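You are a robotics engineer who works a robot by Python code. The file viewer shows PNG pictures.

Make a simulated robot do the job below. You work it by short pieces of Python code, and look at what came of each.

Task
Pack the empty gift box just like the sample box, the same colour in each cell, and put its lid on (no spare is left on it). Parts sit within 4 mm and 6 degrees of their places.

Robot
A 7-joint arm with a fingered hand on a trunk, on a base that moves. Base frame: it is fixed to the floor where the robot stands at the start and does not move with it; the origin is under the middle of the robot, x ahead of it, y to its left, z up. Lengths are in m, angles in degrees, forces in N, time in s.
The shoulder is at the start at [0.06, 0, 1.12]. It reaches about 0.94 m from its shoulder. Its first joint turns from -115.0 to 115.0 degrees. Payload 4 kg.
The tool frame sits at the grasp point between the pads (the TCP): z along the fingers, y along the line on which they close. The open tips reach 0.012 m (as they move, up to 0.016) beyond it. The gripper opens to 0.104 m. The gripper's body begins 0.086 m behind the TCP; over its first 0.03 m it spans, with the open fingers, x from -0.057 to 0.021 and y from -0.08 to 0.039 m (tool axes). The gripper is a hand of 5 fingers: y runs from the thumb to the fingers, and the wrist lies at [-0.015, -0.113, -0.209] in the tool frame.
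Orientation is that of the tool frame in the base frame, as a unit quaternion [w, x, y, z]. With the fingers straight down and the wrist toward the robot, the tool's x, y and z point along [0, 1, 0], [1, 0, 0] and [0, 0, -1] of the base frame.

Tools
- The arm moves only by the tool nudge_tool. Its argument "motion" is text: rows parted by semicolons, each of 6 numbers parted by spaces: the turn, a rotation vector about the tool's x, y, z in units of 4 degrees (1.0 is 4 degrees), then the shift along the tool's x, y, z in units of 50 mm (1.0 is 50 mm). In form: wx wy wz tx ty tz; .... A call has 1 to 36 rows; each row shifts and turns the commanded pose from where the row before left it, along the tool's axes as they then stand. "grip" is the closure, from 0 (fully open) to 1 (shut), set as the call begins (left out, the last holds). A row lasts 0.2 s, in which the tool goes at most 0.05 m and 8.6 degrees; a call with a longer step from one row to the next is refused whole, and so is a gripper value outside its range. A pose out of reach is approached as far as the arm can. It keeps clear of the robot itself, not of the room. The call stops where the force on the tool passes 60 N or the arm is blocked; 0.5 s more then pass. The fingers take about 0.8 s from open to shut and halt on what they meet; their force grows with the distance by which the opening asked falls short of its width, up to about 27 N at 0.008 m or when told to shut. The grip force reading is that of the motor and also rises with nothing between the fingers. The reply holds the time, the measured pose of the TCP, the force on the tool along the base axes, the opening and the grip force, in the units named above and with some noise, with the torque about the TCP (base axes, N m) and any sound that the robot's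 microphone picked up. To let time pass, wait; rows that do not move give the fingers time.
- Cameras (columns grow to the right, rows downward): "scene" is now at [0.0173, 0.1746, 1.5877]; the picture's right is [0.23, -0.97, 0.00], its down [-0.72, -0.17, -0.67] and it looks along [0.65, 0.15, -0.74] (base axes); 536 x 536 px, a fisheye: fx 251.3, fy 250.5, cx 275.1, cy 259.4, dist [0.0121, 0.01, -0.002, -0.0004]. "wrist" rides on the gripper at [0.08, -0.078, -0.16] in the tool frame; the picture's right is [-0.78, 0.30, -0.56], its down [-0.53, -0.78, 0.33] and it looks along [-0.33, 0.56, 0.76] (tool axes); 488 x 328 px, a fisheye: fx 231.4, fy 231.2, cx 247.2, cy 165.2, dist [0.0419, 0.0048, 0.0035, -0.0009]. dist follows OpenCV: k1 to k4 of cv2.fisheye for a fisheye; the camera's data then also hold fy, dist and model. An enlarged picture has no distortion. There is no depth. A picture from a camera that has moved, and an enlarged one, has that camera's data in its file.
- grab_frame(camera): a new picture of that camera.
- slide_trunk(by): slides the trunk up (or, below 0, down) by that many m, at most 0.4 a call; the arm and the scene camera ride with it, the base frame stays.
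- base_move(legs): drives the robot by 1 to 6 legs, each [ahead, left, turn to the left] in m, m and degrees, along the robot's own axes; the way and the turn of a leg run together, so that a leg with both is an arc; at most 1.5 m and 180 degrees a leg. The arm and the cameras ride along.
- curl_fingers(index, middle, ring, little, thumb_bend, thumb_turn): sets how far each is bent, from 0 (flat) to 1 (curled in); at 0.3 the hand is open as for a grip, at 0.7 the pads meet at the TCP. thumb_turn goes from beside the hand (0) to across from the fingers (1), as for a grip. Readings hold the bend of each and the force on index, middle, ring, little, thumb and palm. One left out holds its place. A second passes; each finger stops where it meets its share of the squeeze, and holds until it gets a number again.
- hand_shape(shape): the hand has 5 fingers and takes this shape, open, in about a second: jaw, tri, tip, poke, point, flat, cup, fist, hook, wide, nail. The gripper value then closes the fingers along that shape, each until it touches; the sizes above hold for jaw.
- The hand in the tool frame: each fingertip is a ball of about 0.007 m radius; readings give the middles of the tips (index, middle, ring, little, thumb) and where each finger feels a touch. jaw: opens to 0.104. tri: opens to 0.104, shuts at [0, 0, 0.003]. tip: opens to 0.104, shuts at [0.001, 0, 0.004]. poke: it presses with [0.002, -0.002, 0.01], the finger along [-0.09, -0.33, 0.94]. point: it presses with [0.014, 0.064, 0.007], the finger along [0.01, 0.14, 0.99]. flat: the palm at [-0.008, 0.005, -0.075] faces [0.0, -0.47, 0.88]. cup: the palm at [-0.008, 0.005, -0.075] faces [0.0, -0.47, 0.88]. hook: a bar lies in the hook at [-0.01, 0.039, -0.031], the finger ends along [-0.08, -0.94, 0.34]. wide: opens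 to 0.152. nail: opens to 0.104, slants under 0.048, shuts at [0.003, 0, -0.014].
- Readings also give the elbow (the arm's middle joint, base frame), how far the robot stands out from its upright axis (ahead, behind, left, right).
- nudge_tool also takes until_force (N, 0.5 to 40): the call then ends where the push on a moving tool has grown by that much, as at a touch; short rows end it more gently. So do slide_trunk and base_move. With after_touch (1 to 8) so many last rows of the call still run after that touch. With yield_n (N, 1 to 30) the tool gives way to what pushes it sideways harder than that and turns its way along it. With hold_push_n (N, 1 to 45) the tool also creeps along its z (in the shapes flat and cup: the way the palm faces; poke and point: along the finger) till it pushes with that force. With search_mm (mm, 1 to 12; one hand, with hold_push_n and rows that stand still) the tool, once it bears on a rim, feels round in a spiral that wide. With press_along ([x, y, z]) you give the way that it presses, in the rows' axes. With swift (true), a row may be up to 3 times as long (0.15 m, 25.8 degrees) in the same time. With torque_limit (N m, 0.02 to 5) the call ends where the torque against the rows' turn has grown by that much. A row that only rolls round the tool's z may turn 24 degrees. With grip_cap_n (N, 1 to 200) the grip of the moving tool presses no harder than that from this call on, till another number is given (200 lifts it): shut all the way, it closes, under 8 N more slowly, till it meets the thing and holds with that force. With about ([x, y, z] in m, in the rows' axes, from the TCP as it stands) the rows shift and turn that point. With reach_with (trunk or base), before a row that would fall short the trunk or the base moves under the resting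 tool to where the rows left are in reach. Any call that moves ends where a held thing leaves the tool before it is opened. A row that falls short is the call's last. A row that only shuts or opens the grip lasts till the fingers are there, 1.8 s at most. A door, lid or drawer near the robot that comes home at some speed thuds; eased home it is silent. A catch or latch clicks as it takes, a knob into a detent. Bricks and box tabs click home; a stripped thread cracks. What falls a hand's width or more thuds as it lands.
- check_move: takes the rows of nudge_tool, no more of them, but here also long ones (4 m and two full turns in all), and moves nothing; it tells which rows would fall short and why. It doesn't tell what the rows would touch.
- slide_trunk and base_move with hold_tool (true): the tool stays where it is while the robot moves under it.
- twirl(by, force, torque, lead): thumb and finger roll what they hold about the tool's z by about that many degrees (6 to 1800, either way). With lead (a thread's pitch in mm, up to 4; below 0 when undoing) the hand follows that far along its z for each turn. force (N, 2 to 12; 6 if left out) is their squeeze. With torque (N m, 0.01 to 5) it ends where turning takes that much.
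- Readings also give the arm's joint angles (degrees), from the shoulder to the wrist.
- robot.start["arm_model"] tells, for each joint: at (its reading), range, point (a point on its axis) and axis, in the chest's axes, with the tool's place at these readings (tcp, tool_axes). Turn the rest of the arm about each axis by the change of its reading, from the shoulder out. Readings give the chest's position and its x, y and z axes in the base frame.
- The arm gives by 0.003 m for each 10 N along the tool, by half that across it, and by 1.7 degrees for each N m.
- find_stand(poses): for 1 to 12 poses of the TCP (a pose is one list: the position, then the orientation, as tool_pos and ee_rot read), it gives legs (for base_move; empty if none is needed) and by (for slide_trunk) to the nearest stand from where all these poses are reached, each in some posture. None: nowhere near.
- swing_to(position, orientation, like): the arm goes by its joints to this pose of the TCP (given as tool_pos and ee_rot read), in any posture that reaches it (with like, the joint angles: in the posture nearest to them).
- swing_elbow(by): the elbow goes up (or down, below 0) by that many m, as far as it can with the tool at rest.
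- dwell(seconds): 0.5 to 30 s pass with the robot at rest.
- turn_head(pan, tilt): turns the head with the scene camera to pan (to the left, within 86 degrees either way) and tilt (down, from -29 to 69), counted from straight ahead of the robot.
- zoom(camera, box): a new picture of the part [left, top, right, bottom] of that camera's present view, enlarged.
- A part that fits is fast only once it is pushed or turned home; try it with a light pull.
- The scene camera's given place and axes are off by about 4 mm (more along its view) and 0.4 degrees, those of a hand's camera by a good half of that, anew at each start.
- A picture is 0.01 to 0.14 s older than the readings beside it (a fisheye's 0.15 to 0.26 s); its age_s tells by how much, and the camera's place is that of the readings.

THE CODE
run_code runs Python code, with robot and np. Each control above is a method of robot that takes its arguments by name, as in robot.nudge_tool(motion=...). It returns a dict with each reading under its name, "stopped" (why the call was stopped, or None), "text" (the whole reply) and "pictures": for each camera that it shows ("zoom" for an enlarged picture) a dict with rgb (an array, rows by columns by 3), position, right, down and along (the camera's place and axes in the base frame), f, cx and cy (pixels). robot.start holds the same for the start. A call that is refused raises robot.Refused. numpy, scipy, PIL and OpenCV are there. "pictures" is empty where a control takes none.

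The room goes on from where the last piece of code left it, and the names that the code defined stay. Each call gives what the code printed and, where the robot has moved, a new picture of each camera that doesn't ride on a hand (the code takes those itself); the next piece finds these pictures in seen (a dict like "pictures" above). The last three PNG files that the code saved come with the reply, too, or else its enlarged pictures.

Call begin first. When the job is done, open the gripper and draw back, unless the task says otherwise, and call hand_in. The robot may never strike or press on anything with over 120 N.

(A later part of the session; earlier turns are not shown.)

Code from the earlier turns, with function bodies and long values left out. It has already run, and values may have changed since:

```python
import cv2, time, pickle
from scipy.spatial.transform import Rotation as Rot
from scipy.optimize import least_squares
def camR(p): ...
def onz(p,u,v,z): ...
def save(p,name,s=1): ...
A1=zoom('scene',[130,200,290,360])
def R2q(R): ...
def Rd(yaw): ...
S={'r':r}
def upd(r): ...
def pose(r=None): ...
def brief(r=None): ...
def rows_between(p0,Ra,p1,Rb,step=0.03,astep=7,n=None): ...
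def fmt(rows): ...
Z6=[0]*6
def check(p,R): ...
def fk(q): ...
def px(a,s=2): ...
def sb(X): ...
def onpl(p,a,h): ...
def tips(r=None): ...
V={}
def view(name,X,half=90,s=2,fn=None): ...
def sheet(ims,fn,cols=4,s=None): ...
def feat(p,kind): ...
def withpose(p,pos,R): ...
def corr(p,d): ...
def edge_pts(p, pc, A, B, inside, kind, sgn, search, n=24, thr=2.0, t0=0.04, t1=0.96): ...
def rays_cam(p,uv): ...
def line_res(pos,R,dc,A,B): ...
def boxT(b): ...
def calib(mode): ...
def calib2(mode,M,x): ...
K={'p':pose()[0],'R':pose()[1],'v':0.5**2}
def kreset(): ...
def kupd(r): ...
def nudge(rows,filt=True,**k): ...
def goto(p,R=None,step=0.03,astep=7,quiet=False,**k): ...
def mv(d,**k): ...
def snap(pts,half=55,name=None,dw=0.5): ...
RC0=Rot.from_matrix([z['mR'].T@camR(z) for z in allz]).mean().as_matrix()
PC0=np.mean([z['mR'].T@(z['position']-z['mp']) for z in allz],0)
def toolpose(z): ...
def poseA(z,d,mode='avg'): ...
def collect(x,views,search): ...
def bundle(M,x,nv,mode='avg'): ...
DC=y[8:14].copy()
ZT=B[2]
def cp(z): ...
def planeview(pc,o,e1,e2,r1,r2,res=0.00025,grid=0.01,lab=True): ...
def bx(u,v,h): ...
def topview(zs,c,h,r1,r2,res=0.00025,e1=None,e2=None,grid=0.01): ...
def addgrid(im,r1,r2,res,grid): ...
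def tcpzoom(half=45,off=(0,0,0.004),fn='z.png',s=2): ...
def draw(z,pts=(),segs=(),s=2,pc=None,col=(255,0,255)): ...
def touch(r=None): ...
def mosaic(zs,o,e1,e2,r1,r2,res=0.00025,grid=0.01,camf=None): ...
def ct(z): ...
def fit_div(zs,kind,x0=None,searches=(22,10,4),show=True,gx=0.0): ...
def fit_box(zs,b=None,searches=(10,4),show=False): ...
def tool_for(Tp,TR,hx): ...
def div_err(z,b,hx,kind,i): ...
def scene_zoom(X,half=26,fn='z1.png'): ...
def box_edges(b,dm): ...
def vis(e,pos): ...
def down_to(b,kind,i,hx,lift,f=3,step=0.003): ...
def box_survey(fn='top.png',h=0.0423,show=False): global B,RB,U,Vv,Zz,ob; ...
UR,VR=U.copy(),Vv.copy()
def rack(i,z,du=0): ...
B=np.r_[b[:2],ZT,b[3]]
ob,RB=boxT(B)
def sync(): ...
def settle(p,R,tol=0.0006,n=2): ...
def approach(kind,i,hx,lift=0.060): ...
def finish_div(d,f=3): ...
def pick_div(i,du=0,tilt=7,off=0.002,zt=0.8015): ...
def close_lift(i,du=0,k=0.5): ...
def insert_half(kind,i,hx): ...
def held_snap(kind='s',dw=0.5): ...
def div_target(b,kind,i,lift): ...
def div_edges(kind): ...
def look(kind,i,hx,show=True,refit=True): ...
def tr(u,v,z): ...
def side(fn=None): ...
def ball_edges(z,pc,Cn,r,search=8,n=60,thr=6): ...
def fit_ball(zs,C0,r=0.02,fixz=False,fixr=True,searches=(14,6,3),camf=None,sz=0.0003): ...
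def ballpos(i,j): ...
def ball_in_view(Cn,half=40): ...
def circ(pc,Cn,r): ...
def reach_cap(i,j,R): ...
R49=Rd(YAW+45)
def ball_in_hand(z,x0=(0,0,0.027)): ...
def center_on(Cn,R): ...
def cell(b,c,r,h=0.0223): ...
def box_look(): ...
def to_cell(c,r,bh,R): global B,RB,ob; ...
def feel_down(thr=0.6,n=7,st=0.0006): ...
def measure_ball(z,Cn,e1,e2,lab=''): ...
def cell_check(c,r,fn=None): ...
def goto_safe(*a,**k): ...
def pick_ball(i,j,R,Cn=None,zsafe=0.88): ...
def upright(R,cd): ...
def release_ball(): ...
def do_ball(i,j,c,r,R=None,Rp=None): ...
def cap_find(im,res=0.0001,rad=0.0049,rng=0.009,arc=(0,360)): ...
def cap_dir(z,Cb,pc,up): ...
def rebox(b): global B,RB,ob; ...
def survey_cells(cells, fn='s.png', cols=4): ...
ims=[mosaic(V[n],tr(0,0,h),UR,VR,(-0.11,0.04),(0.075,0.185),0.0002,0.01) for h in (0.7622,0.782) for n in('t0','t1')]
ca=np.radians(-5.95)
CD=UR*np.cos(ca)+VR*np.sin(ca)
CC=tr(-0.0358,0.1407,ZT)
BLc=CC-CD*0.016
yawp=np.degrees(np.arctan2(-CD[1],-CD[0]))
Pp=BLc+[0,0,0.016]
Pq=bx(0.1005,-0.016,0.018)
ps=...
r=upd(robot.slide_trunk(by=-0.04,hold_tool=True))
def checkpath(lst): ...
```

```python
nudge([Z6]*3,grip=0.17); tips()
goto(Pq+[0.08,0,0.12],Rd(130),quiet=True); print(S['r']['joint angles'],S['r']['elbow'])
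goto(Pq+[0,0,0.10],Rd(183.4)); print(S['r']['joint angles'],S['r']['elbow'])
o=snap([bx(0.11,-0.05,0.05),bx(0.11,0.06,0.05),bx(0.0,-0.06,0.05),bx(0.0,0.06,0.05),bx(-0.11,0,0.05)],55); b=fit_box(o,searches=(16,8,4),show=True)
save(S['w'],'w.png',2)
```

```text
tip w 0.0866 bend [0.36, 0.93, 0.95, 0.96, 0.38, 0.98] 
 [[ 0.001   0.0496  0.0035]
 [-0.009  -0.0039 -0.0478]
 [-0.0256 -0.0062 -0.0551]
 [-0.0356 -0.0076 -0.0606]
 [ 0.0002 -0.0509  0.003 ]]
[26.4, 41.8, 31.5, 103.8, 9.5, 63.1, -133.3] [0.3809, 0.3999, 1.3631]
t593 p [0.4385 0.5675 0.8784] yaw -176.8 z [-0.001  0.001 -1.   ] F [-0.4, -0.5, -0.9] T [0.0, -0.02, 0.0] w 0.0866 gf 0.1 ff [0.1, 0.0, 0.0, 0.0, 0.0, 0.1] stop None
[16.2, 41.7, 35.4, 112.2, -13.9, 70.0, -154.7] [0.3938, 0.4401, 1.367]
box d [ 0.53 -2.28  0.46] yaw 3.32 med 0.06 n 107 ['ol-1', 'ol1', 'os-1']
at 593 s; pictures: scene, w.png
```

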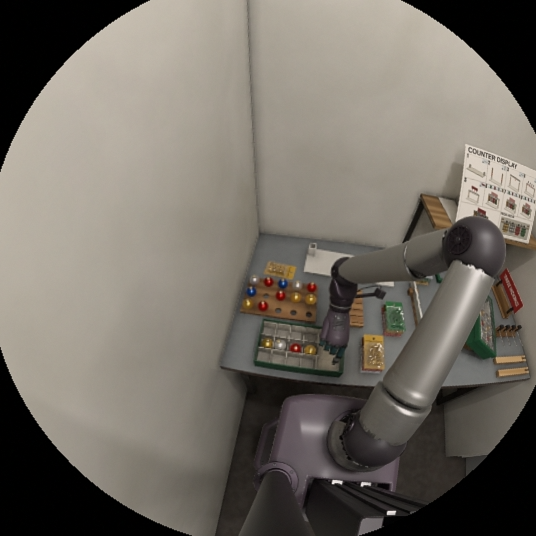

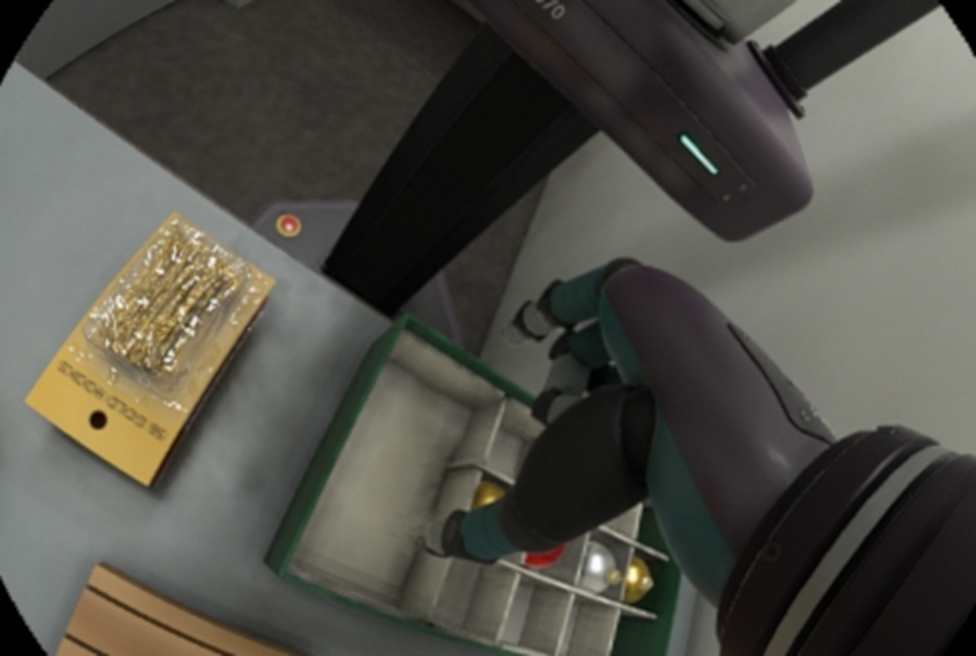

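```python
_be=box_edges
def box_edges(b,dm):
    E=_be(b,dm); o,Rb=boxT(b); L,Wd,H,t,fl,li=dm; f=lambda *x:o+Rb@np.array(x)
    for s in(1,-1): E['is%d'%s]=(f(s*(L/2-t),-Wd/2+0.008,H),f(s*(L/2-t),Wd/2-0.008,H),s*Rb[:,0],'green',1,('out0',s*Rb[:,0]))
    return E
CL,CW=0.1212,0.070
def card_edges():
    l,w=CL/2,CW/2
    return [((l,-w,0),(l,w,0),(-1,0,0)),((-l,-w,0),(-l,w,0),(1,0,0)),((-l,w,0),(l,w,0),(0,-1,0)),((-l,-w,0),(l,-w,0),(0,1,0))]
def fit_card(zs,p0,R0_,camf,free=(1,1,0,0,0,1),searches=(20,8,4),fn='fit.png',pri=(0.004,0.004,0.004,0.15,0.15,0.15)):
    E=card_edges(); x=np.zeros(6); sd=np.array([p if f else 1e-6 for p,f in zip(pri,free)])
    def PR(x): return p0+R0_@x[:3],R0_@Rot.from_rotvec(x[3:]).as_matrix()
    for se in searches:
        M=[]; p,R=PR(x)
        for z in zs:
            pc=camf(z)
            for k,e in enumerate(E):
                uv=edge_pts(z,pc,p+R@e[0],p+R@e[1],R@e[2],'yel',1,se,n=40,thr=7)
                if len(uv)>2: M.append((z,k,rays_cam(z,uv),uv,np.array(pc['position']),camR(pc)))
        def res(x):
            p,R=PR(x); e=np.concatenate([line_res(pos,Rc,dc,p+R@E[k][0],p+R@E[k][1]) for z,k,dc,uv,pos,Rc in M])
            return np.r_[np.sign(e)*np.sqrt(np.log1p(e*e/0.5)),x/sd]
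        s=least_squares(res,x,x_scale=0.001); x=s.x
    p,R=PR(x); print('card d',(x[:3]*1000).round(1),np.degrees(x[3:]).round(2),'med',np.median(abs(s.fun)).round(2),[(k,len(uv)) for z,k,dc,uv,pos,Rc in M])
    ims=[]
    for z in zs:
        im=draw(z,[],[(p+R@e[0],p+R@e[1]) for e in E],pc=camf(z),s=1.5)
        for m in M:
            if m[0] is z:
                for u in m[3]: cv2.circle(im,(int((u[0]+.5)*1.5),int((u[1]+.5)*1.5)),1,(0,255,0),-1)
        ims.append(im)
    if fn: sheet(ims,fn,cols=2)
    return p,R
goto(Pq+[0.1,0,0.12],Rd(135),quiet=True)
goto(Pp+[-0.05,-0.03,0.11],Rd(yawp),quiet=True)
goto(Pp+[0,0,0.05],Rd(yawp),step=0.015); print(S['r']['joint angles'])
RCd=np.c_[CD,np.cross([0,0,1],CD),[0,0,1]]
o=snap([CC-CD*0.035,CC+CD*0.03],52)
pcd,Rcd=fit_card(o,CC+[0,0,0.001],RCd,cp)
```

```text
t600 p [0.7842 0.8265 0.8256] yaw 87.7 z [ 0.     0.002 -1.   ] F [-0.3, -0.4, 0.2] T [-0.04, 0.02, 0.0] w 0.0866 gf 0.0 ff [0.0, 0.0, 0.0, 0.0, 0.0, 0.0] stop None
[-11.1, 77.5, 21.5, 38.8, 17.9, 54.6, -82.8]
card d [ 0.1  0.3 -0. ] [-0.   -0.   -0.13] med 0.35 [(1, 36), (2, 15), (3, 32), (0, 40), (2, 19), (3, 25)]
at 601 s; pictures: scene, fit.png
```

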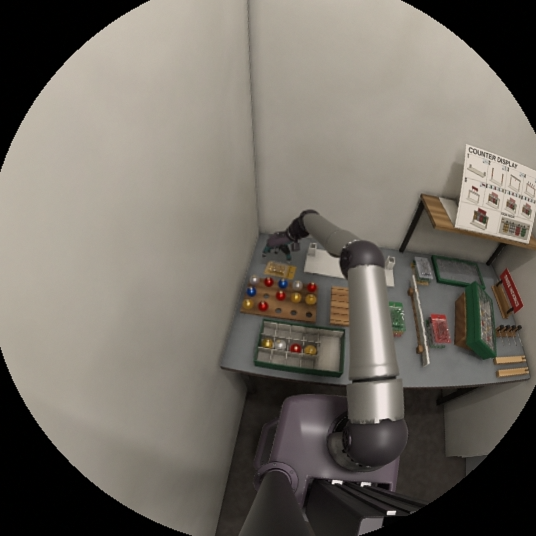

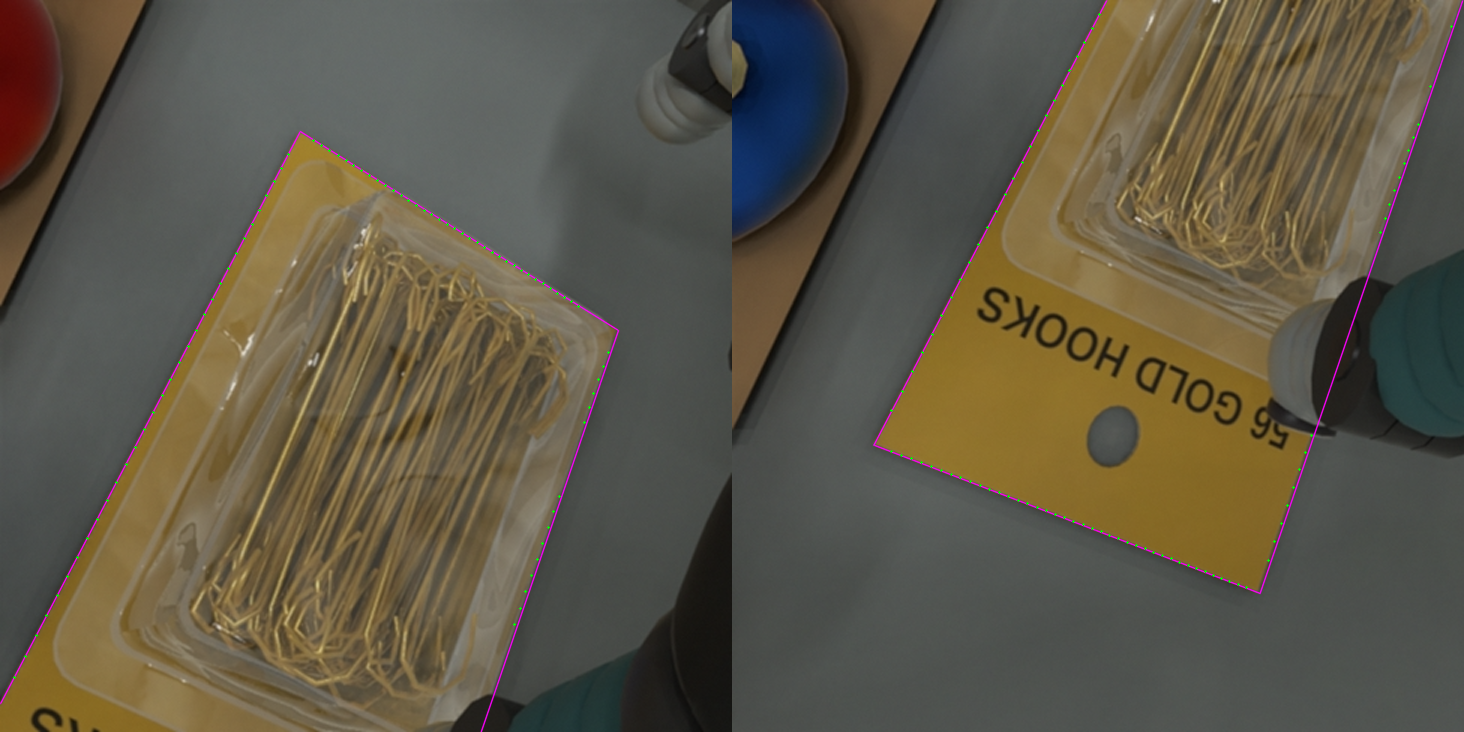

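```python
K['p'],K['R']=[a.copy() for a in toolpose(o[0])]
CD=Rcd[:,0]; BLc=pcd-CD*0.016; Rg=Rd(np.degrees(np.arctan2(-CD[1],-CD[0])))
X=np.r_[BLc[:2],ZT+0.0155]-Rg@np.array([0.0006,-0.0004,0])
r=goto(X+[0,0,0.022],Rg,step=0.008,quiet=True); r=goto(X,Rg,step=0.003,until_force=2.5); nudge([Z6]*2); touch()
o=snap([pcd-CD*0.035,pcd+CD*0.03],56); pcd,Rcd=fit_card(o,pcd,Rcd,cp); tp,tR=toolpose(o[0]); print('blister centre in tool',tR.T@(pcd-Rcd[:,0]*0.016-tp)*1000)
```

```text
t604 p [0.783  0.8262 0.7787] yaw 87.8 z [ 0.     0.002 -1.   ] F [0.4, -0.6, 0.3] T [-0.01, 0.02, 0.02] w 0.0866 gf 0.0 ff [0.0, 0.0, 0.0, 0.0, 0.0, 0.0] stop None
touch None ff [0.1, 0.0, 0.0, 0.0, 0.1, 0.0] F [-0.28, -0.28, 0.25] w 0.0866 p [0.783, 0.8262, 0.7785]
card d [-0.5 -1.   0. ] [-0.    0.    0.01] med 0.13 [(1, 22), (3, 27), (0, 40), (2, 8), (3, 22)]
blister centre in tool [ 0.2128  0.093  15.9723]
at 605 s; pictures: scene, fit.png
```

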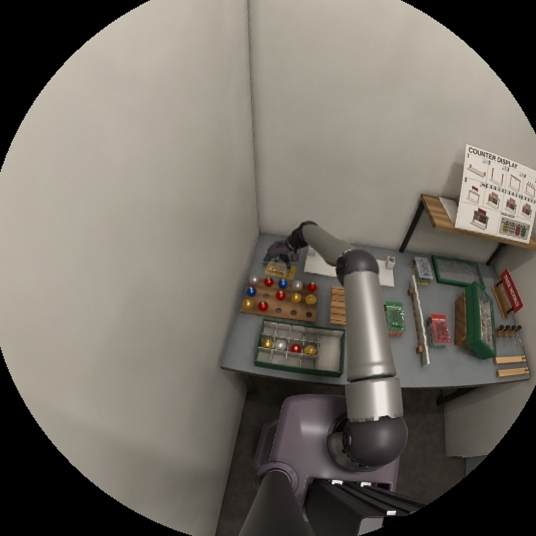

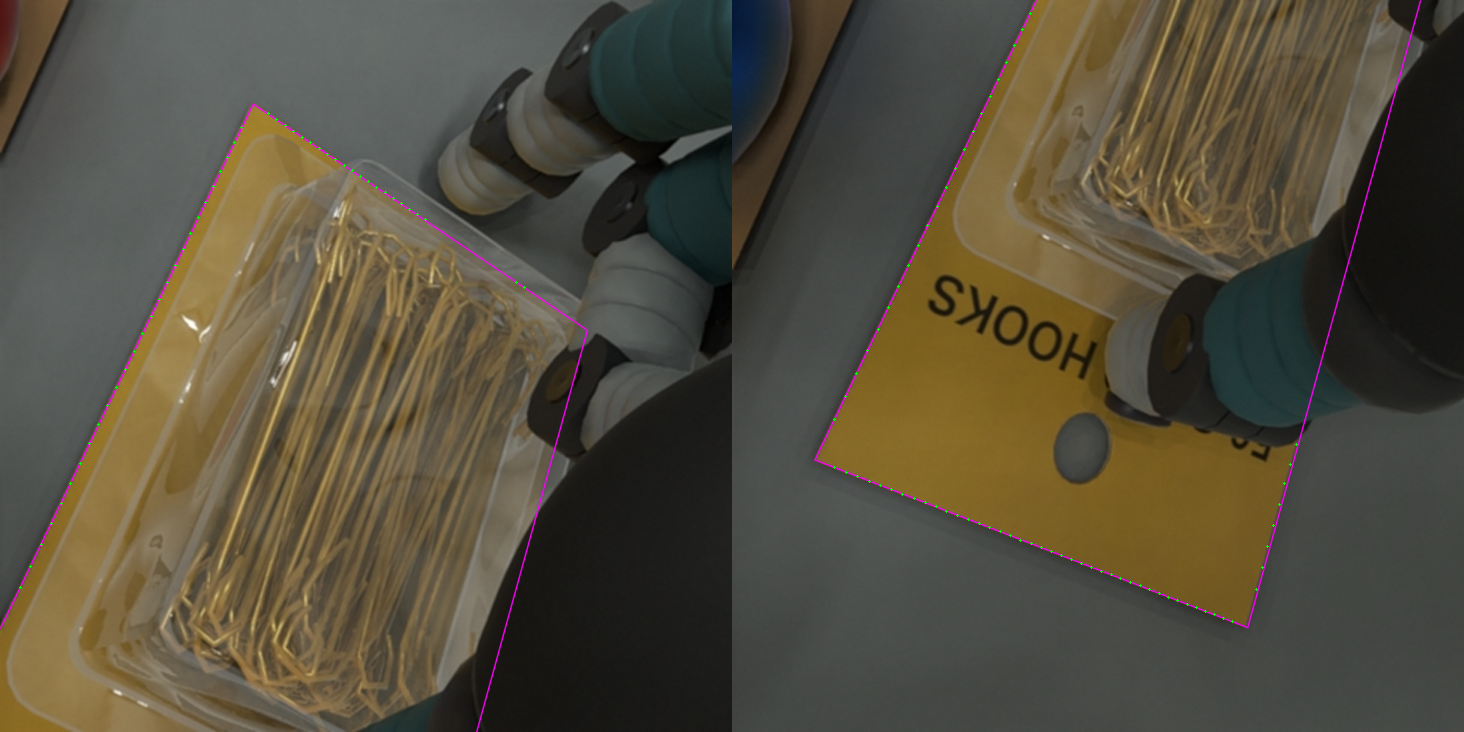

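```python
ph0,Rh0=tR.T@(pcd-tp),tR.T@Rcd
nudge([[0,0,0,0,0,0.001/0.05]]+[Z6]*7,grip=1.0,grip_cap_n=7); touch(); tips()
r=mv([0,0,0.03],step=0.004,quiet=True); nudge([Z6]*2); touch()
def card_hand(ph,Rh,searches=(24,8,4)):
    o=snap([K['p']+K['R']@(ph+Rh[:,0]*d) for d in(-0.035,0.03)],56); S['o']=o
    ph,Rh=fit_card(o,ph,Rh,ct,free=(1,)*6,searches=searches); print('in hand',(ph*1000).round(1),np.degrees(Rot.from_matrix(np.array([[0,1,0],[-1,0,0],[0,0,-1.]]).T@Rh*[1,1,1] if False else Rh0.T@Rh).as_rotvec()).round(2)); return ph,Rh
ph,Rh=card_hand(ph0,Rh0)
```

```text
touch [[0.0001, 0.0378, 0.0037], None, None, None, [-0.0002, -0.0363, 0.0025]] ff [6.8, 0.0, 0.0, 0.0, 6.9, 0.0] F [-0.13, 0.12, 0.03] w 0.068 p [0.7836, 0.8262, 0.7774]
tip w 0.068 bend [0.42, 1.0, 1.0, 1.0, 0.44, 1.0] 
 [[-0.0001  0.0421  0.0035]
 [-0.0091 -0.003  -0.0583]
 [-0.0253 -0.0051 -0.0651]
 [-0.0373 -0.0056 -0.07  ]
 [ 0.0001 -0.0406  0.0033]]
touch [[-0.0002, 0.0375, 0.0045], None, None, None, [-0.0002, -0.0367, 0.0028]] ff [6.8, 0.1, 0.0, 0.0, 6.8, 0.1] F [0.45, -0.32, -0.41] w 0.068 p [0.7823, 0.825, 0.8066]
card d [-3.4 -0.1  1.4] [-0.93  0.47  0.3 ] med 0.09 [(1, 18), (3, 30), (0, 40), (2, 9), (3, 21)]
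in hand [  0.4 -12.5  14.5] [-0.93  0.47  0.3 ]
at 611 s; pictures: scene, fit.png
```

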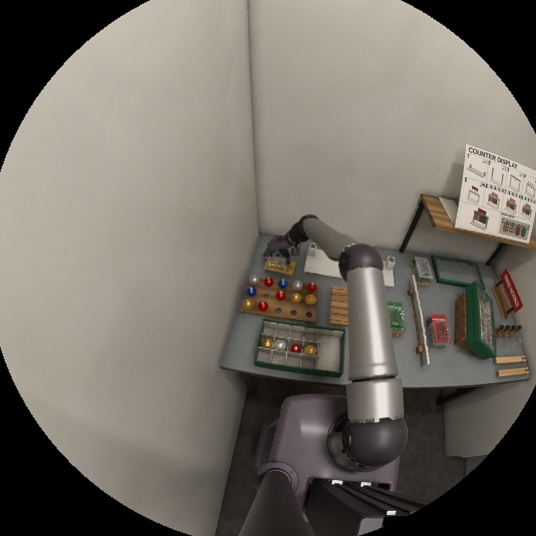

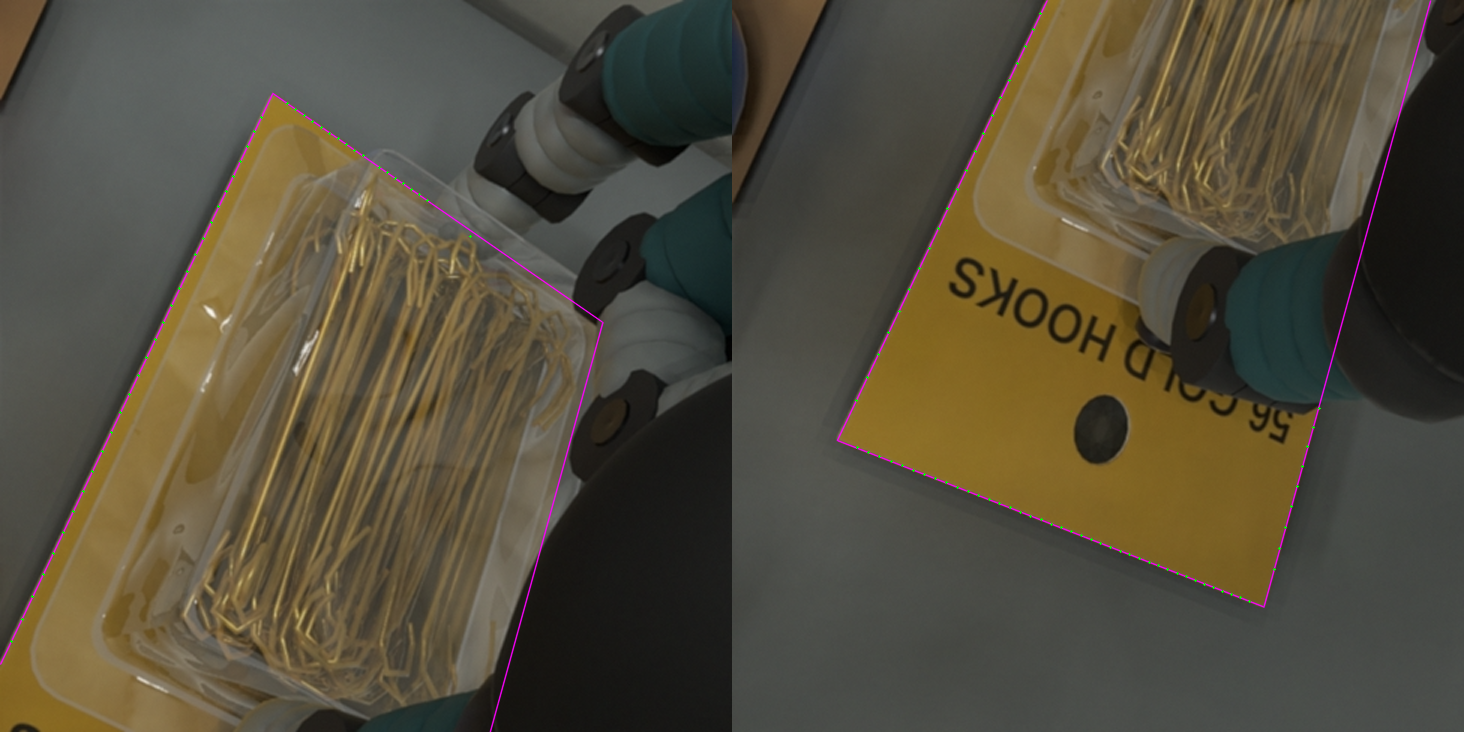

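```python
def card_tool(b,ph,Rh,lift,dv=0.0):
    o_,Rb=boxT(b); Rt=np.c_[Rb[:,1],-Rb[:,0],Rb[:,2]]; R=Rt@Rh.T
    return o_+Rb@np.array([0.1003,dv,0.0033+lift])-R@ph,R
def box_look2():
    o=snap([bx(0.12,-0.05,0.05),bx(0.12,0.06,0.05),bx(0.02,-0.07,0.05),bx(0.02,0.07,0.05),bx(-0.11,0.03,0.05)],50); b=fit_box(o,searches=(14,8,4))
    K['p'],K['R']=[a.copy() for a in toolpose(o[0])]; K['v']=0.1; return b
def card_err(b,ph,Rh):
    o_,Rb=boxT(b); c=Rb.T@(K['p']+K['R']@ph-o_); Rt=np.c_[Rb[:,1],-Rb[:,0],Rb[:,2]]
    print('card in box',(c*1000).round(1),'rot',np.degrees(Rot.from_matrix(Rt.T@K['R']@Rh).as_rotvec()).round(2))
mv([0,0,0.075],step=0.012,quiet=True)
goto(Pq+[0.12,0.04,0.11],Rd(130),step=0.015,astep=3,quiet=True); touch()
p,R=card_tool(B,ph,Rh,0.10); goto(p,R,step=0.012,astep=3,quiet=True)
p,R=card_tool(B,ph,Rh,0.066); goto(p,R,step=0.006,quiet=True); touch(); print(S['r']['joint angles'])
b=box_look2(); ph,Rh=card_hand(ph,Rh); card_err(b,ph,Rh)
```

```text
touch [[-0.0002, 0.0386, 0.004], None, None, None, [0.0004, -0.0361, 0.0039]] ff [7.0, 0.0, 0.0, 0.0, 7.0, 0.0] F [-0.3, -0.7, 0.0] w 0.0694 p [0.5581, 0.6078, 0.8916]
touch [[0.0002, 0.0383, 0.0034], None, None, None, [0.0015, -0.037, 0.0029]] ff [6.7, 0.0, 0.0, 0.0, 6.6, 0.0] F [0.5, -0.6, -0.7] w 0.0695 p [0.443, 0.5691, 0.8441]
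[14.2, 46.4, 32.0, 111.2, -15.1, 65.6, -155.8]
box d [-0.19 -1.64 -0.57] yaw 3.44 med 0.11 n 118 ['is1', 'ol-1', 'ol1', 'os-1']
card d [ 0.2  0.1 -0.2] [-0.01 -0.1  -0.03] med 0.11 [(1, 12), (3, 28), (0, 40), (2, 8), (3, 22)]
in hand [  0.2 -12.7  14.7] [-0.94  0.37  0.27]
card in box [98.3  1.  68. ] rot [0.13 0.08 0.08]
at 625 s; pictures: scene, fit.png
```

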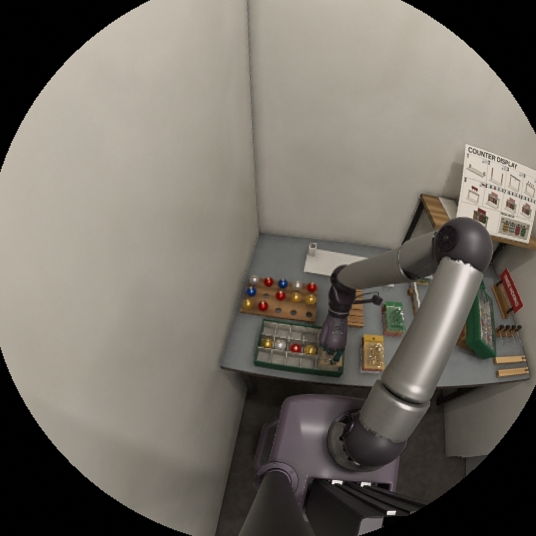

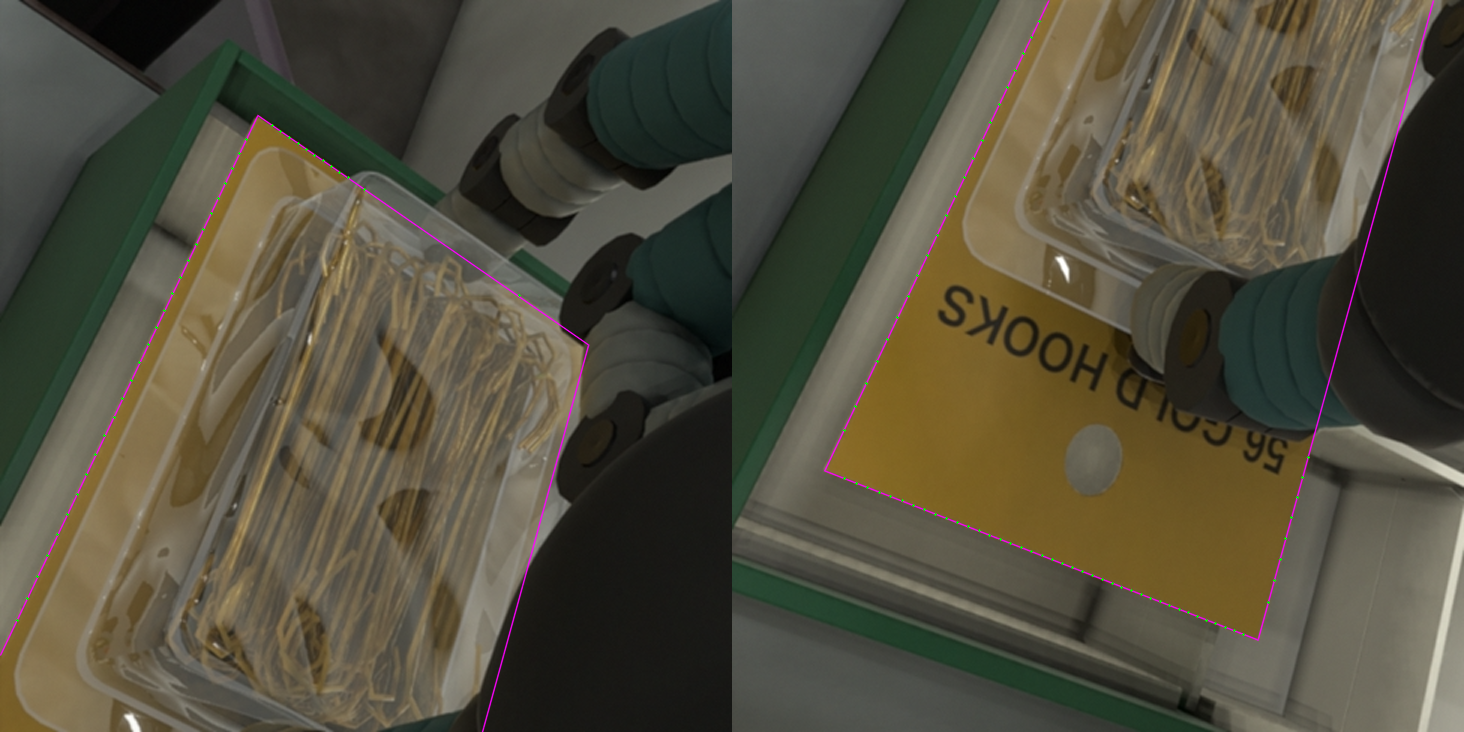

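```python
for lift in (0.058,0.044,0.030,0.012,0.003):
    p,R=card_tool(b,ph,Rh,lift,dv=0.0005); r=goto(p,R,step=0.002,astep=1,until_force=2,quiet=True); nudge([Z6]*2); touch()
    b=box_look2(); card_err(b,ph,Rh)
    if r['stopped']: break
o=snap([K['p']+K['R']@(ph+Rh[:,0]*d) for d in(-0.035,0.03)],56); sheet(o,'s.png',cols=2,s=1.5)
```

```text
touch [[-0.0003, 0.0377, 0.0039], None, None, None, [-0.0004, -0.0356, 0.0024]] ff [6.7, 0.0, 0.0, 0.0, 6.7, 0.1] F [-0.23, 0.0, 0.16] w 0.0696 p [0.4437, 0.5671, 0.8384]
box d [ 1.11 -1.5   0.4 ] yaw 3.29 med 0.08 n 117 ['is1', 'ol-1', 'ol1', 'os-1']
card in box [99.8  1.1 61.7] rot [0.14 0.03 0.11]
touch [[-0.0003, 0.0386, 0.0044], None, None, None, [0.0004, -0.0364, 0.0028]] ff [6.7, 0.1, 0.1, 0.0, 6.7, 0.0] F [-0.02, 0.28, -0.12] w 0.0696 p [0.4418, 0.5668, 0.8229]
box d [ 0.28 -1.41 -1.13] yaw 3.4 med 0.11 n 91 ['is1', 'ol-1', 'ol1']
card in box [101.    0.1  47.6] rot [-0.51 -0.01 -0.41]
touch [[-0.0003, 0.0376, 0.0037], None, None, None, [0.0003, -0.0352, 0.0031]] ff [6.6, 0.0, 0.0, 0.0, 6.8, 0.0] F [0.12, -0.08, -0.37] w 0.0696 p [0.441, 0.5649, 0.8099]
box d [-0.46 -1.97  0.29] yaw 3.41 med 0.11 n 81 ['is1', 'ol-1', 'ol1']
card in box [101.3  -0.3  33.4] rot [0.04 0.27 0.11]
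touch [[-0.0003, 0.038, 0.0045], None, None, None, [0.0005, -0.0357, 0.0029]] ff [6.7, 0.0, 0.1, 0.0, 6.6, 0.0] F [0.36, 0.02, -0.41] w 0.0696 p [0.4422, 0.5681, 0.7919]
box d [ 0.56 -1.73  0.1 ] yaw 3.39 med 0.15 n 77 ['is1', 'ol-1', 'ol1']
card in box [98.9  0.6 15.7] rot [ 0.07 -0.08  0.1 ]
touch [[-0.0001, 0.0381, 0.0036], None, None, None, [0.0, -0.0363, 0.0025]] ff [6.7, 0.0, 0.0, 0.0, 6.7, 0.0] F [0.14, 0.44, -0.29] w 0.0696 p [0.4423, 0.5675, 0.7824]
box d [-0.36 -1.26  0.64] yaw 3.37 med 0.22 n 81 ['bs1', 'is1', 'ol-1', 'ol1']
card in box [100.4   0.9   5.8] rot [ 0.02 -0.12  0.11]
at 640 s; pictures: scene, s.png
```

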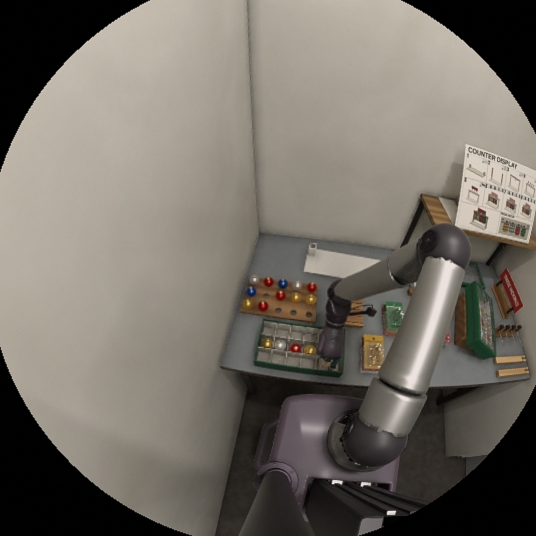

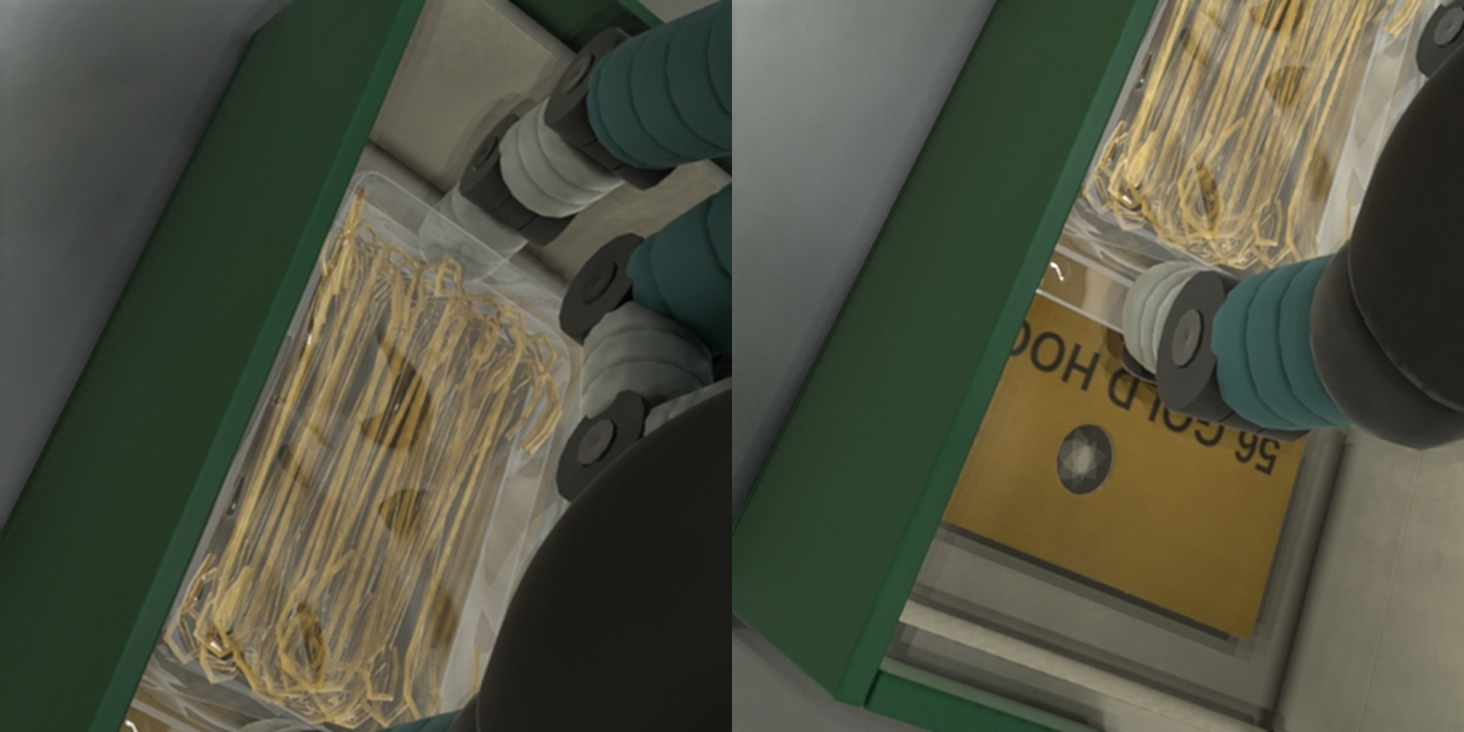

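```python
mv([0,0,-0.0012],quiet=True); nudge([Z6]*3); ok=feel_down(n=9)
if ok:
    nudge([Z6]*4,grip=0.255); touch(); tips()
    mv([0,0,0.05],step=0.003,quiet=True,until_force=2); touch(); mv([0,0,0.06],quiet=True)
    cam=PC0+RC0@DC[:3]; Rv=Rd(100); X=bx(0.09,0,0)-Rv@cam; X[2]=0.90; goto(X,Rv,quiet=True)
    b=box_look2(); rebox(b)
    o=snap([bx(0.1,-0.03,0.01),bx(0.1,0.03,0.01)],45)
    pc_,Rc_=fit_card(o,boxT(b)[0]+RB@[0.1003,0,0.0033],np.c_[RB[:,1],-RB[:,0],RB[:,2]],cp)
    print('card in box',(RB.T@(pc_-boxT(b)[0])*1000).round(1))
```

```text
steps 3 touch [[0.0006, 0.0377, 0.0038], None, None, None, [-0.0006, -0.0362, 0.0026]] ff [6.8, 0.0, 0.0, 0.0, 7.0, 0.0] F [-0.02, -0.35, 1.27] w 0.0693 p [0.4425, 0.5667, 0.7813]
touch None ff [0.0, 0.0, 0.0, 0.0, 0.0, 0.0] F [0.14, -0.05, 0.36] w 0.0772 p [0.4425, 0.5668, 0.7809]
tip w 0.0772 bend [0.4, 0.93, 0.95, 0.96, 0.4, 0.99] 
 [[-0.001   0.0464  0.0035]
 [-0.0093 -0.0038 -0.0468]
 [-0.0254 -0.007  -0.0548]
 [-0.037  -0.0081 -0.0622]
 [-0.0004 -0.0464  0.0027]]
touch None ff [0.0, 0.1, 0.1, 0.1, 0.0, 0.0] F [-0.1, 0.3, 0.1] w 0.0772 p [0.4418, 0.565, 0.8279]
box d [ 1.04 -1.58 -0.45] yaw 3.27 med 0.19 n 246 ['ol-1', 'ol1', 'os-1', 'os1']
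card d [0.8 0.7 0. ] [-0.    0.   -0.15] med 0.06 [(2, 20), (0, 32), (2, 30)]
card in box [99.6  0.8  3.3]
at 655 s; pictures: scene, fit.png
```

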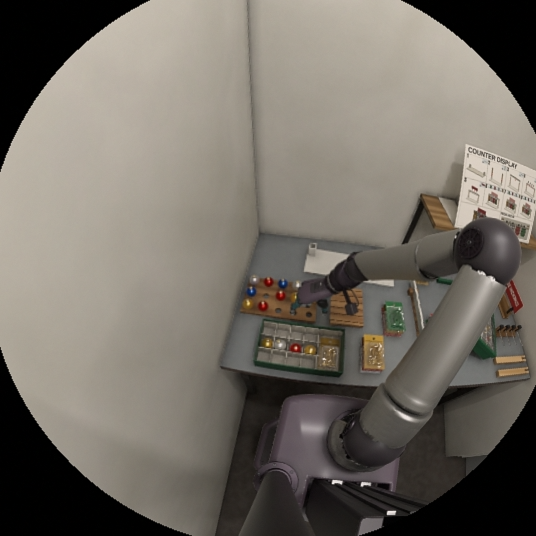

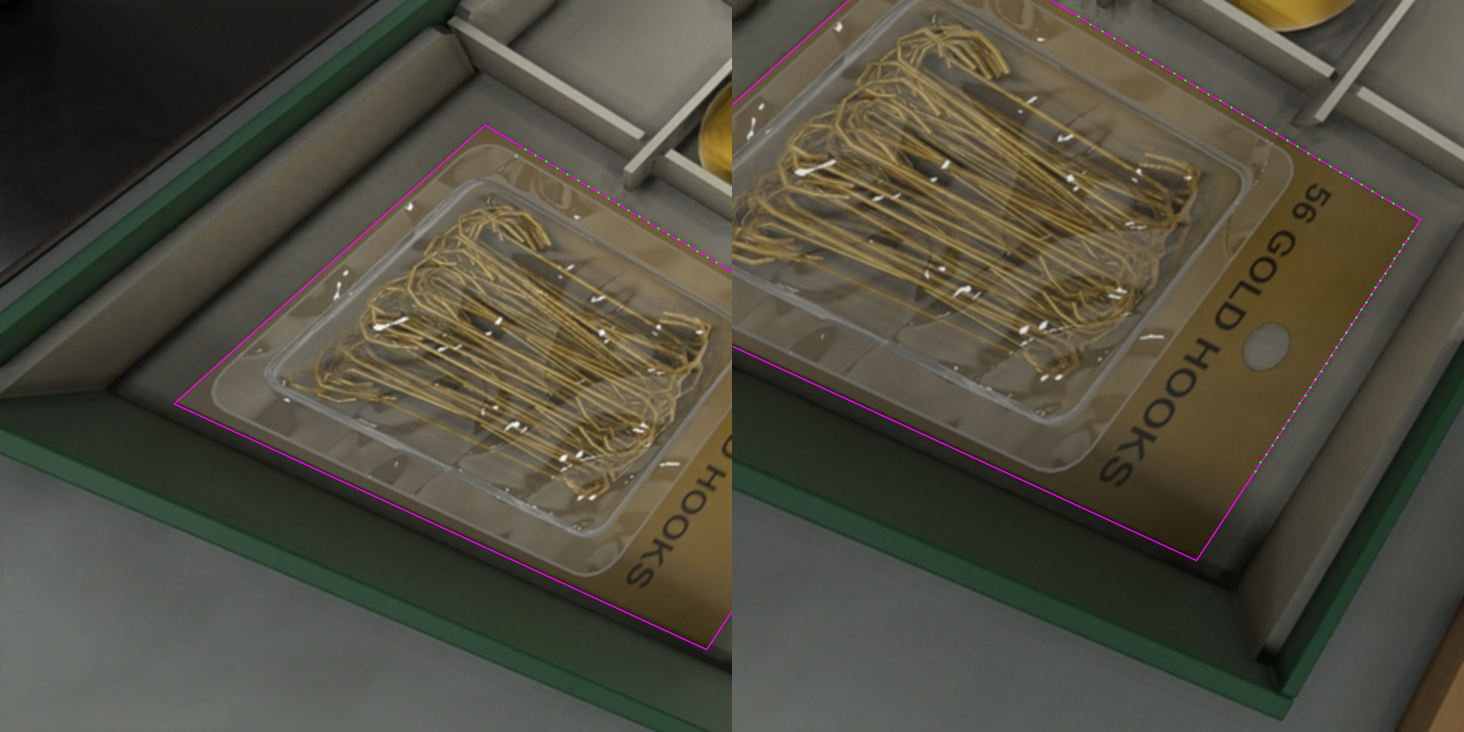

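```python
r=upd(robot.base_move(legs=[[-0.05,0.0,0.0]],hold_tool=True)); kreset(); print(r['robot x, y, heading'],r['stopped'])
r=upd(robot.slide_trunk(by=0.02,hold_tool=True)); kreset()
nudge([Z6]*3,grip=0.83)
def box_look():
    pts=[bx(-0.11,-0.05,0.05),bx(-0.11,0.06,0.05),bx(0.0,-0.06,0.05),bx(0.0,0.06,0.05),bx(0.11,0.0,0.05)]
    o=snap(pts,62); b=fit_box(o,searches=(10,4)); K['p'],K['R']=[a.copy() for a in toolpose(o[0])]; K['v']=0.1
    return b
def to_cell(c,r,bh,R,off=(0,0),hend=0.0015,rise=True):
    tg=lambda b,h: cell(b,c,r,0.0223+h)+RB@np.array([off[0],off[1],0])
    if rise:
        mv([0,0,0.880-K['p'][2]],step=0.01,quiet=True)
        X=tg(B,0)-R@bh; X[2]=0.880; goto(X,R,step=0.015,astep=3,quiet=True)
        goto(tg(B,0.042)-R@bh,R,step=0.008,quiet=True)
    if S['r']['gripper_width']<0.003: print('LOST'); return None
    b=box_look(); z=tcpzoom(40,off=(0,0,0.02),fn=None); bh2=ball_in_hand(z,bh)
    if np.linalg.norm(bh2-bh)<0.003: bh=bh2
    else: print('odd ball fit'); save(z,'odd.png',2); return None
    for h1,h2 in((0.036,0.014),(0.011,0.005)):
        X=tg(b,h1)-R@bh; r1=rows_between(K['p'],K['R'],X,R,0.003,1)
        X2=tg(b,h2)-R@bh; r2=rows_between(X,R,X2,R,0.003,1)
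        rr=nudge(r1+r2,until_force=2.5)
        if rr['stopped']: print(rr['stopped']); touch(); return None
        b=box_look(); print('err',(RB.T@(K['p']+K['R']@bh-tg(b,0))*1000).round(1))
    X=tg(b,hend)-R@bh; rr=nudge(rows_between(K['p'],K['R'],X,R,0.001,1)+[Z6]*3); touch()
    b=box_look(); print('final err',(RB.T@(K['p']+K['R']@bh-tg(b,0))*1000).round(1))
    if np.linalg.norm((b-B)[:2])<0.006: rebox(0.5*(B+b))
    return b
def release_ball(g=0.85):
    nudge([Z6]*4,grip=g); touch(); mv([0,0,0.02],step=0.003,quiet=True); mv([0,0,0.05],quiet=True)
def do_ball(i,j,c,r,R,drop=False,off=(0,0),g=0.85,Rp=None):
    if abs(S['r']['gripper_width']-0.0177)>0.003: nudge([Z6]*4,grip=0.83)
    bh=pick_ball(i,j,R)
    if bh is None: return False
    if np.degrees(np.linalg.norm(S['capdir']-R.T@np.array([0,0,1.])))>7: print('large lean'); return False
    b=to_cell(c,r,bh,upright(R if Rp is None else Rp,S['capdir']),off,hend=0.001 if drop else 0.0)
    if b is None: return False
    if not drop:
        if not feel_down(thr=0.5,st=0.0005): return False
    if S['r']['tool_pos'][2]>0.8145: print('too high'); return False
    release_ball(g); goto(K['p'],R49,quiet=True); im=cell_check(c,r); S.setdefault('ims',[]).append(im); return True
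R94=Rd(93.4); R44=Rd(43.4); R4=Rd(3.4)
S['ims']=[]
print(do_ball(4,2,3,2,R94,drop=True,g=0.872)); sheet(S['capims']+S['ims'],'s.png',cols=3)
```

```text
[0.0564, 0.5022, 0.3] None
pick err [-0.4 -0.   0.5] tries 3 56
touch [[0.0022, 0.008, 0.0086], None, None, None, [0.0015, -0.0096, 0.0058]] ff [4.1, 0.0, 0.1, 0.0, 2.7, 0.0] F [-0.2, 0.12, 1.76] w 0.013 p [0.7051, 0.6705, 0.8139]
touch [[0.0018, 0.0042, 0.0045], None, None, None, [0.0003, -0.0067, 0.0035]] ff [1.8, 0.1, 0.0, 0.0, 2.0, 0.0] F [-0.29, -0.06, 0.22] w 0.0096 p [0.7052, 0.6711, 0.828]
ball in hand [ 0.4 -1.  28.6] 48 0.36
cap dir before [ 0.9 -2.2 -0. ] after [1.8 1.8 0. ]
box d [-1.08 -0.64  0.54] yaw 3.35 med 0.07 n 235 ['ol-1', 'ol1', 'os-1', 'os1']
ball in hand [ 0.4 -0.6 30. ] 46 0.23
box d [-1.31 -0.72 -0.3 ] yaw 3.36 med 0.11 n 216 ['ol-1', 'ol1', 'os-1', 'os1']
err [-0.1 -0.9 12.8]
box d [-1.45  0.19 -0.03] yaw 3.36 med 0.07 n 203 ['ol-1', 'ol1', 'os-1', 'os1']
err [0.3 1.  6. ]
touch [[0.0021, 0.0034, 0.0042], None, None, None, [0.001, -0.0075, 0.0035]] ff [2.0, 0.0, 0.0, 0.0, 2.1, 0.0] F [0.14, -0.01, 0.1] w 0.0103 p [0.4984, 0.6397, 0.815]
box d [-1.08 -0.61  0.28] yaw 3.36 med 0.06 n 201 ['ol-1', 'ol1', 'os-1', 'os1']
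final err [ 0.  -0.9  0.5]
too high
False
at 687 s; pictures: scene, s.png
```

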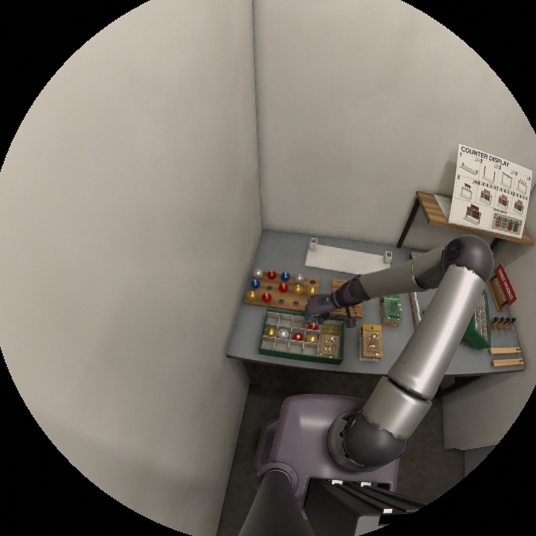

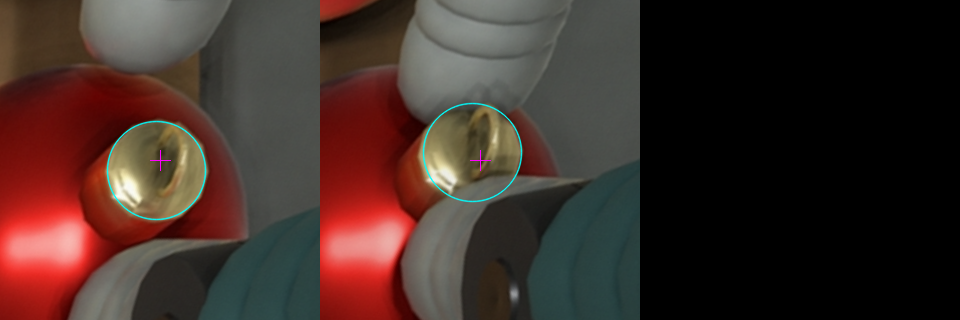

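```python
nudge([[0,0,0,0,0,0.001/0.05]]+[Z6]*4,filt=False); touch()
z0=tcpzoom(50,off=(0,0,0.02),fn=None)
nudge([Z6]*4,grip=0.872); touch(); tips()
z1=tcpzoom(50,off=(0,0,0.02),fn=None)
mv([0,0,0.02],step=0.003,quiet=True); mv([0,0,0.05],quiet=True); goto(K['p'],R49,quiet=True); im=cell_check(3,2)
sheet([z0,z1,im],'s.png',cols=3)
```

```text
touch [[0.002, 0.0048, 0.0035], None, None, None, [0.0015, -0.0072, 0.0028]] ff [2.0, 0.0, 0.1, 0.1, 2.1, 0.0] F [-0.09, -0.38, 0.14] w 0.0103 p [0.4996, 0.6405, 0.8127]
touch None ff [0.2, 0.0, 0.1, 0.1, 0.1, 0.1] F [0.36, 0.04, -0.11] w 0.0111 p [0.4996, 0.6405, 0.8127]
tip w 0.0111 bend [0.67, 0.97, 0.99, 1.0, 0.65, 1.0] 
 [[ 0.0014  0.01    0.0036]
 [-0.008  -0.0025 -0.0549]
 [-0.026  -0.0056 -0.061 ]
 [-0.036  -0.0063 -0.066 ]
 [ 0.     -0.0141  0.0018]]
box d [-0.35 -0.35 -0.01] yaw 3.4 med 0.06 n 92 ['ol1', 'os-1']
c3 r2 offset [ 1.5 -1.1] tilt [16.6 11.5] |20.2| 18 0.47
at 697 s; pictures: scene, s.png
```

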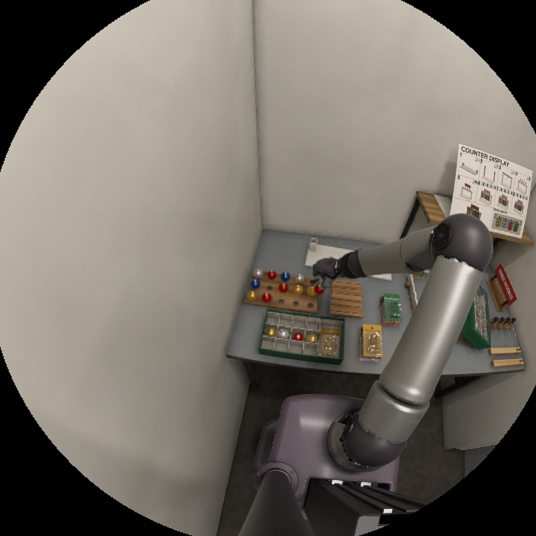

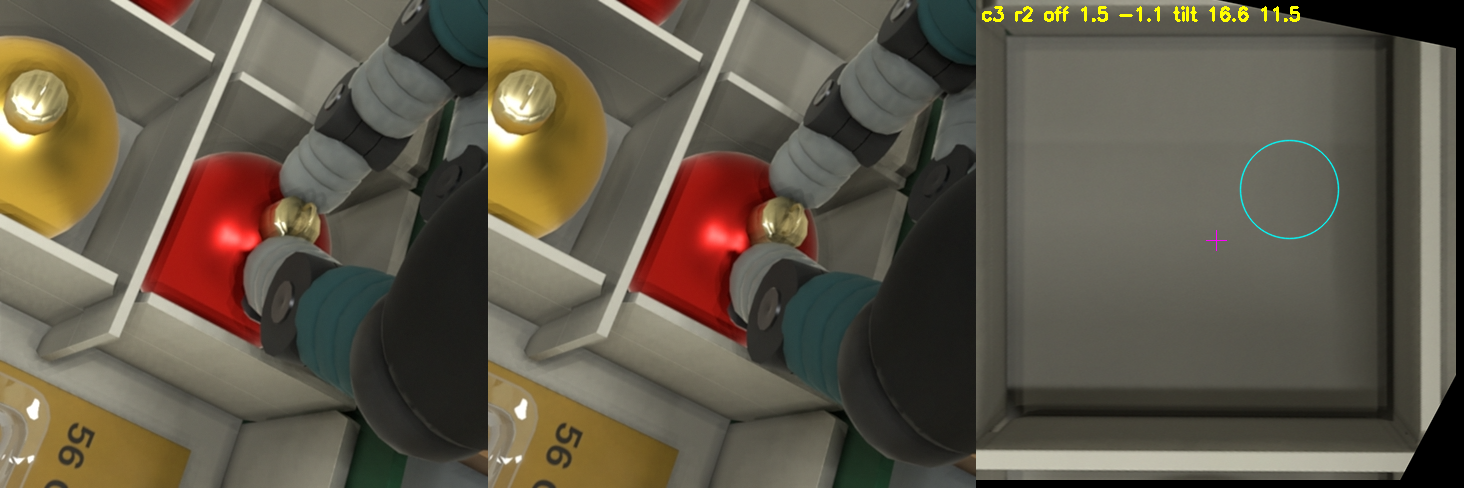

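```python
touch(); z=tcpzoom(70,off=(0,0,0.02),fn='z0.png'); scene_zoom(K['p']-[0,0,0.03],26)
```

```text
touch None ff [0.1, 0.0, 0.0, 0.0, 0.1, 0.1] F [0.31, -0.22, -0.17] w 0.0111 p [0.6144, 0.6408, 0.8865]
at 697 s; pictures: scene, z0.png, z1.png
```

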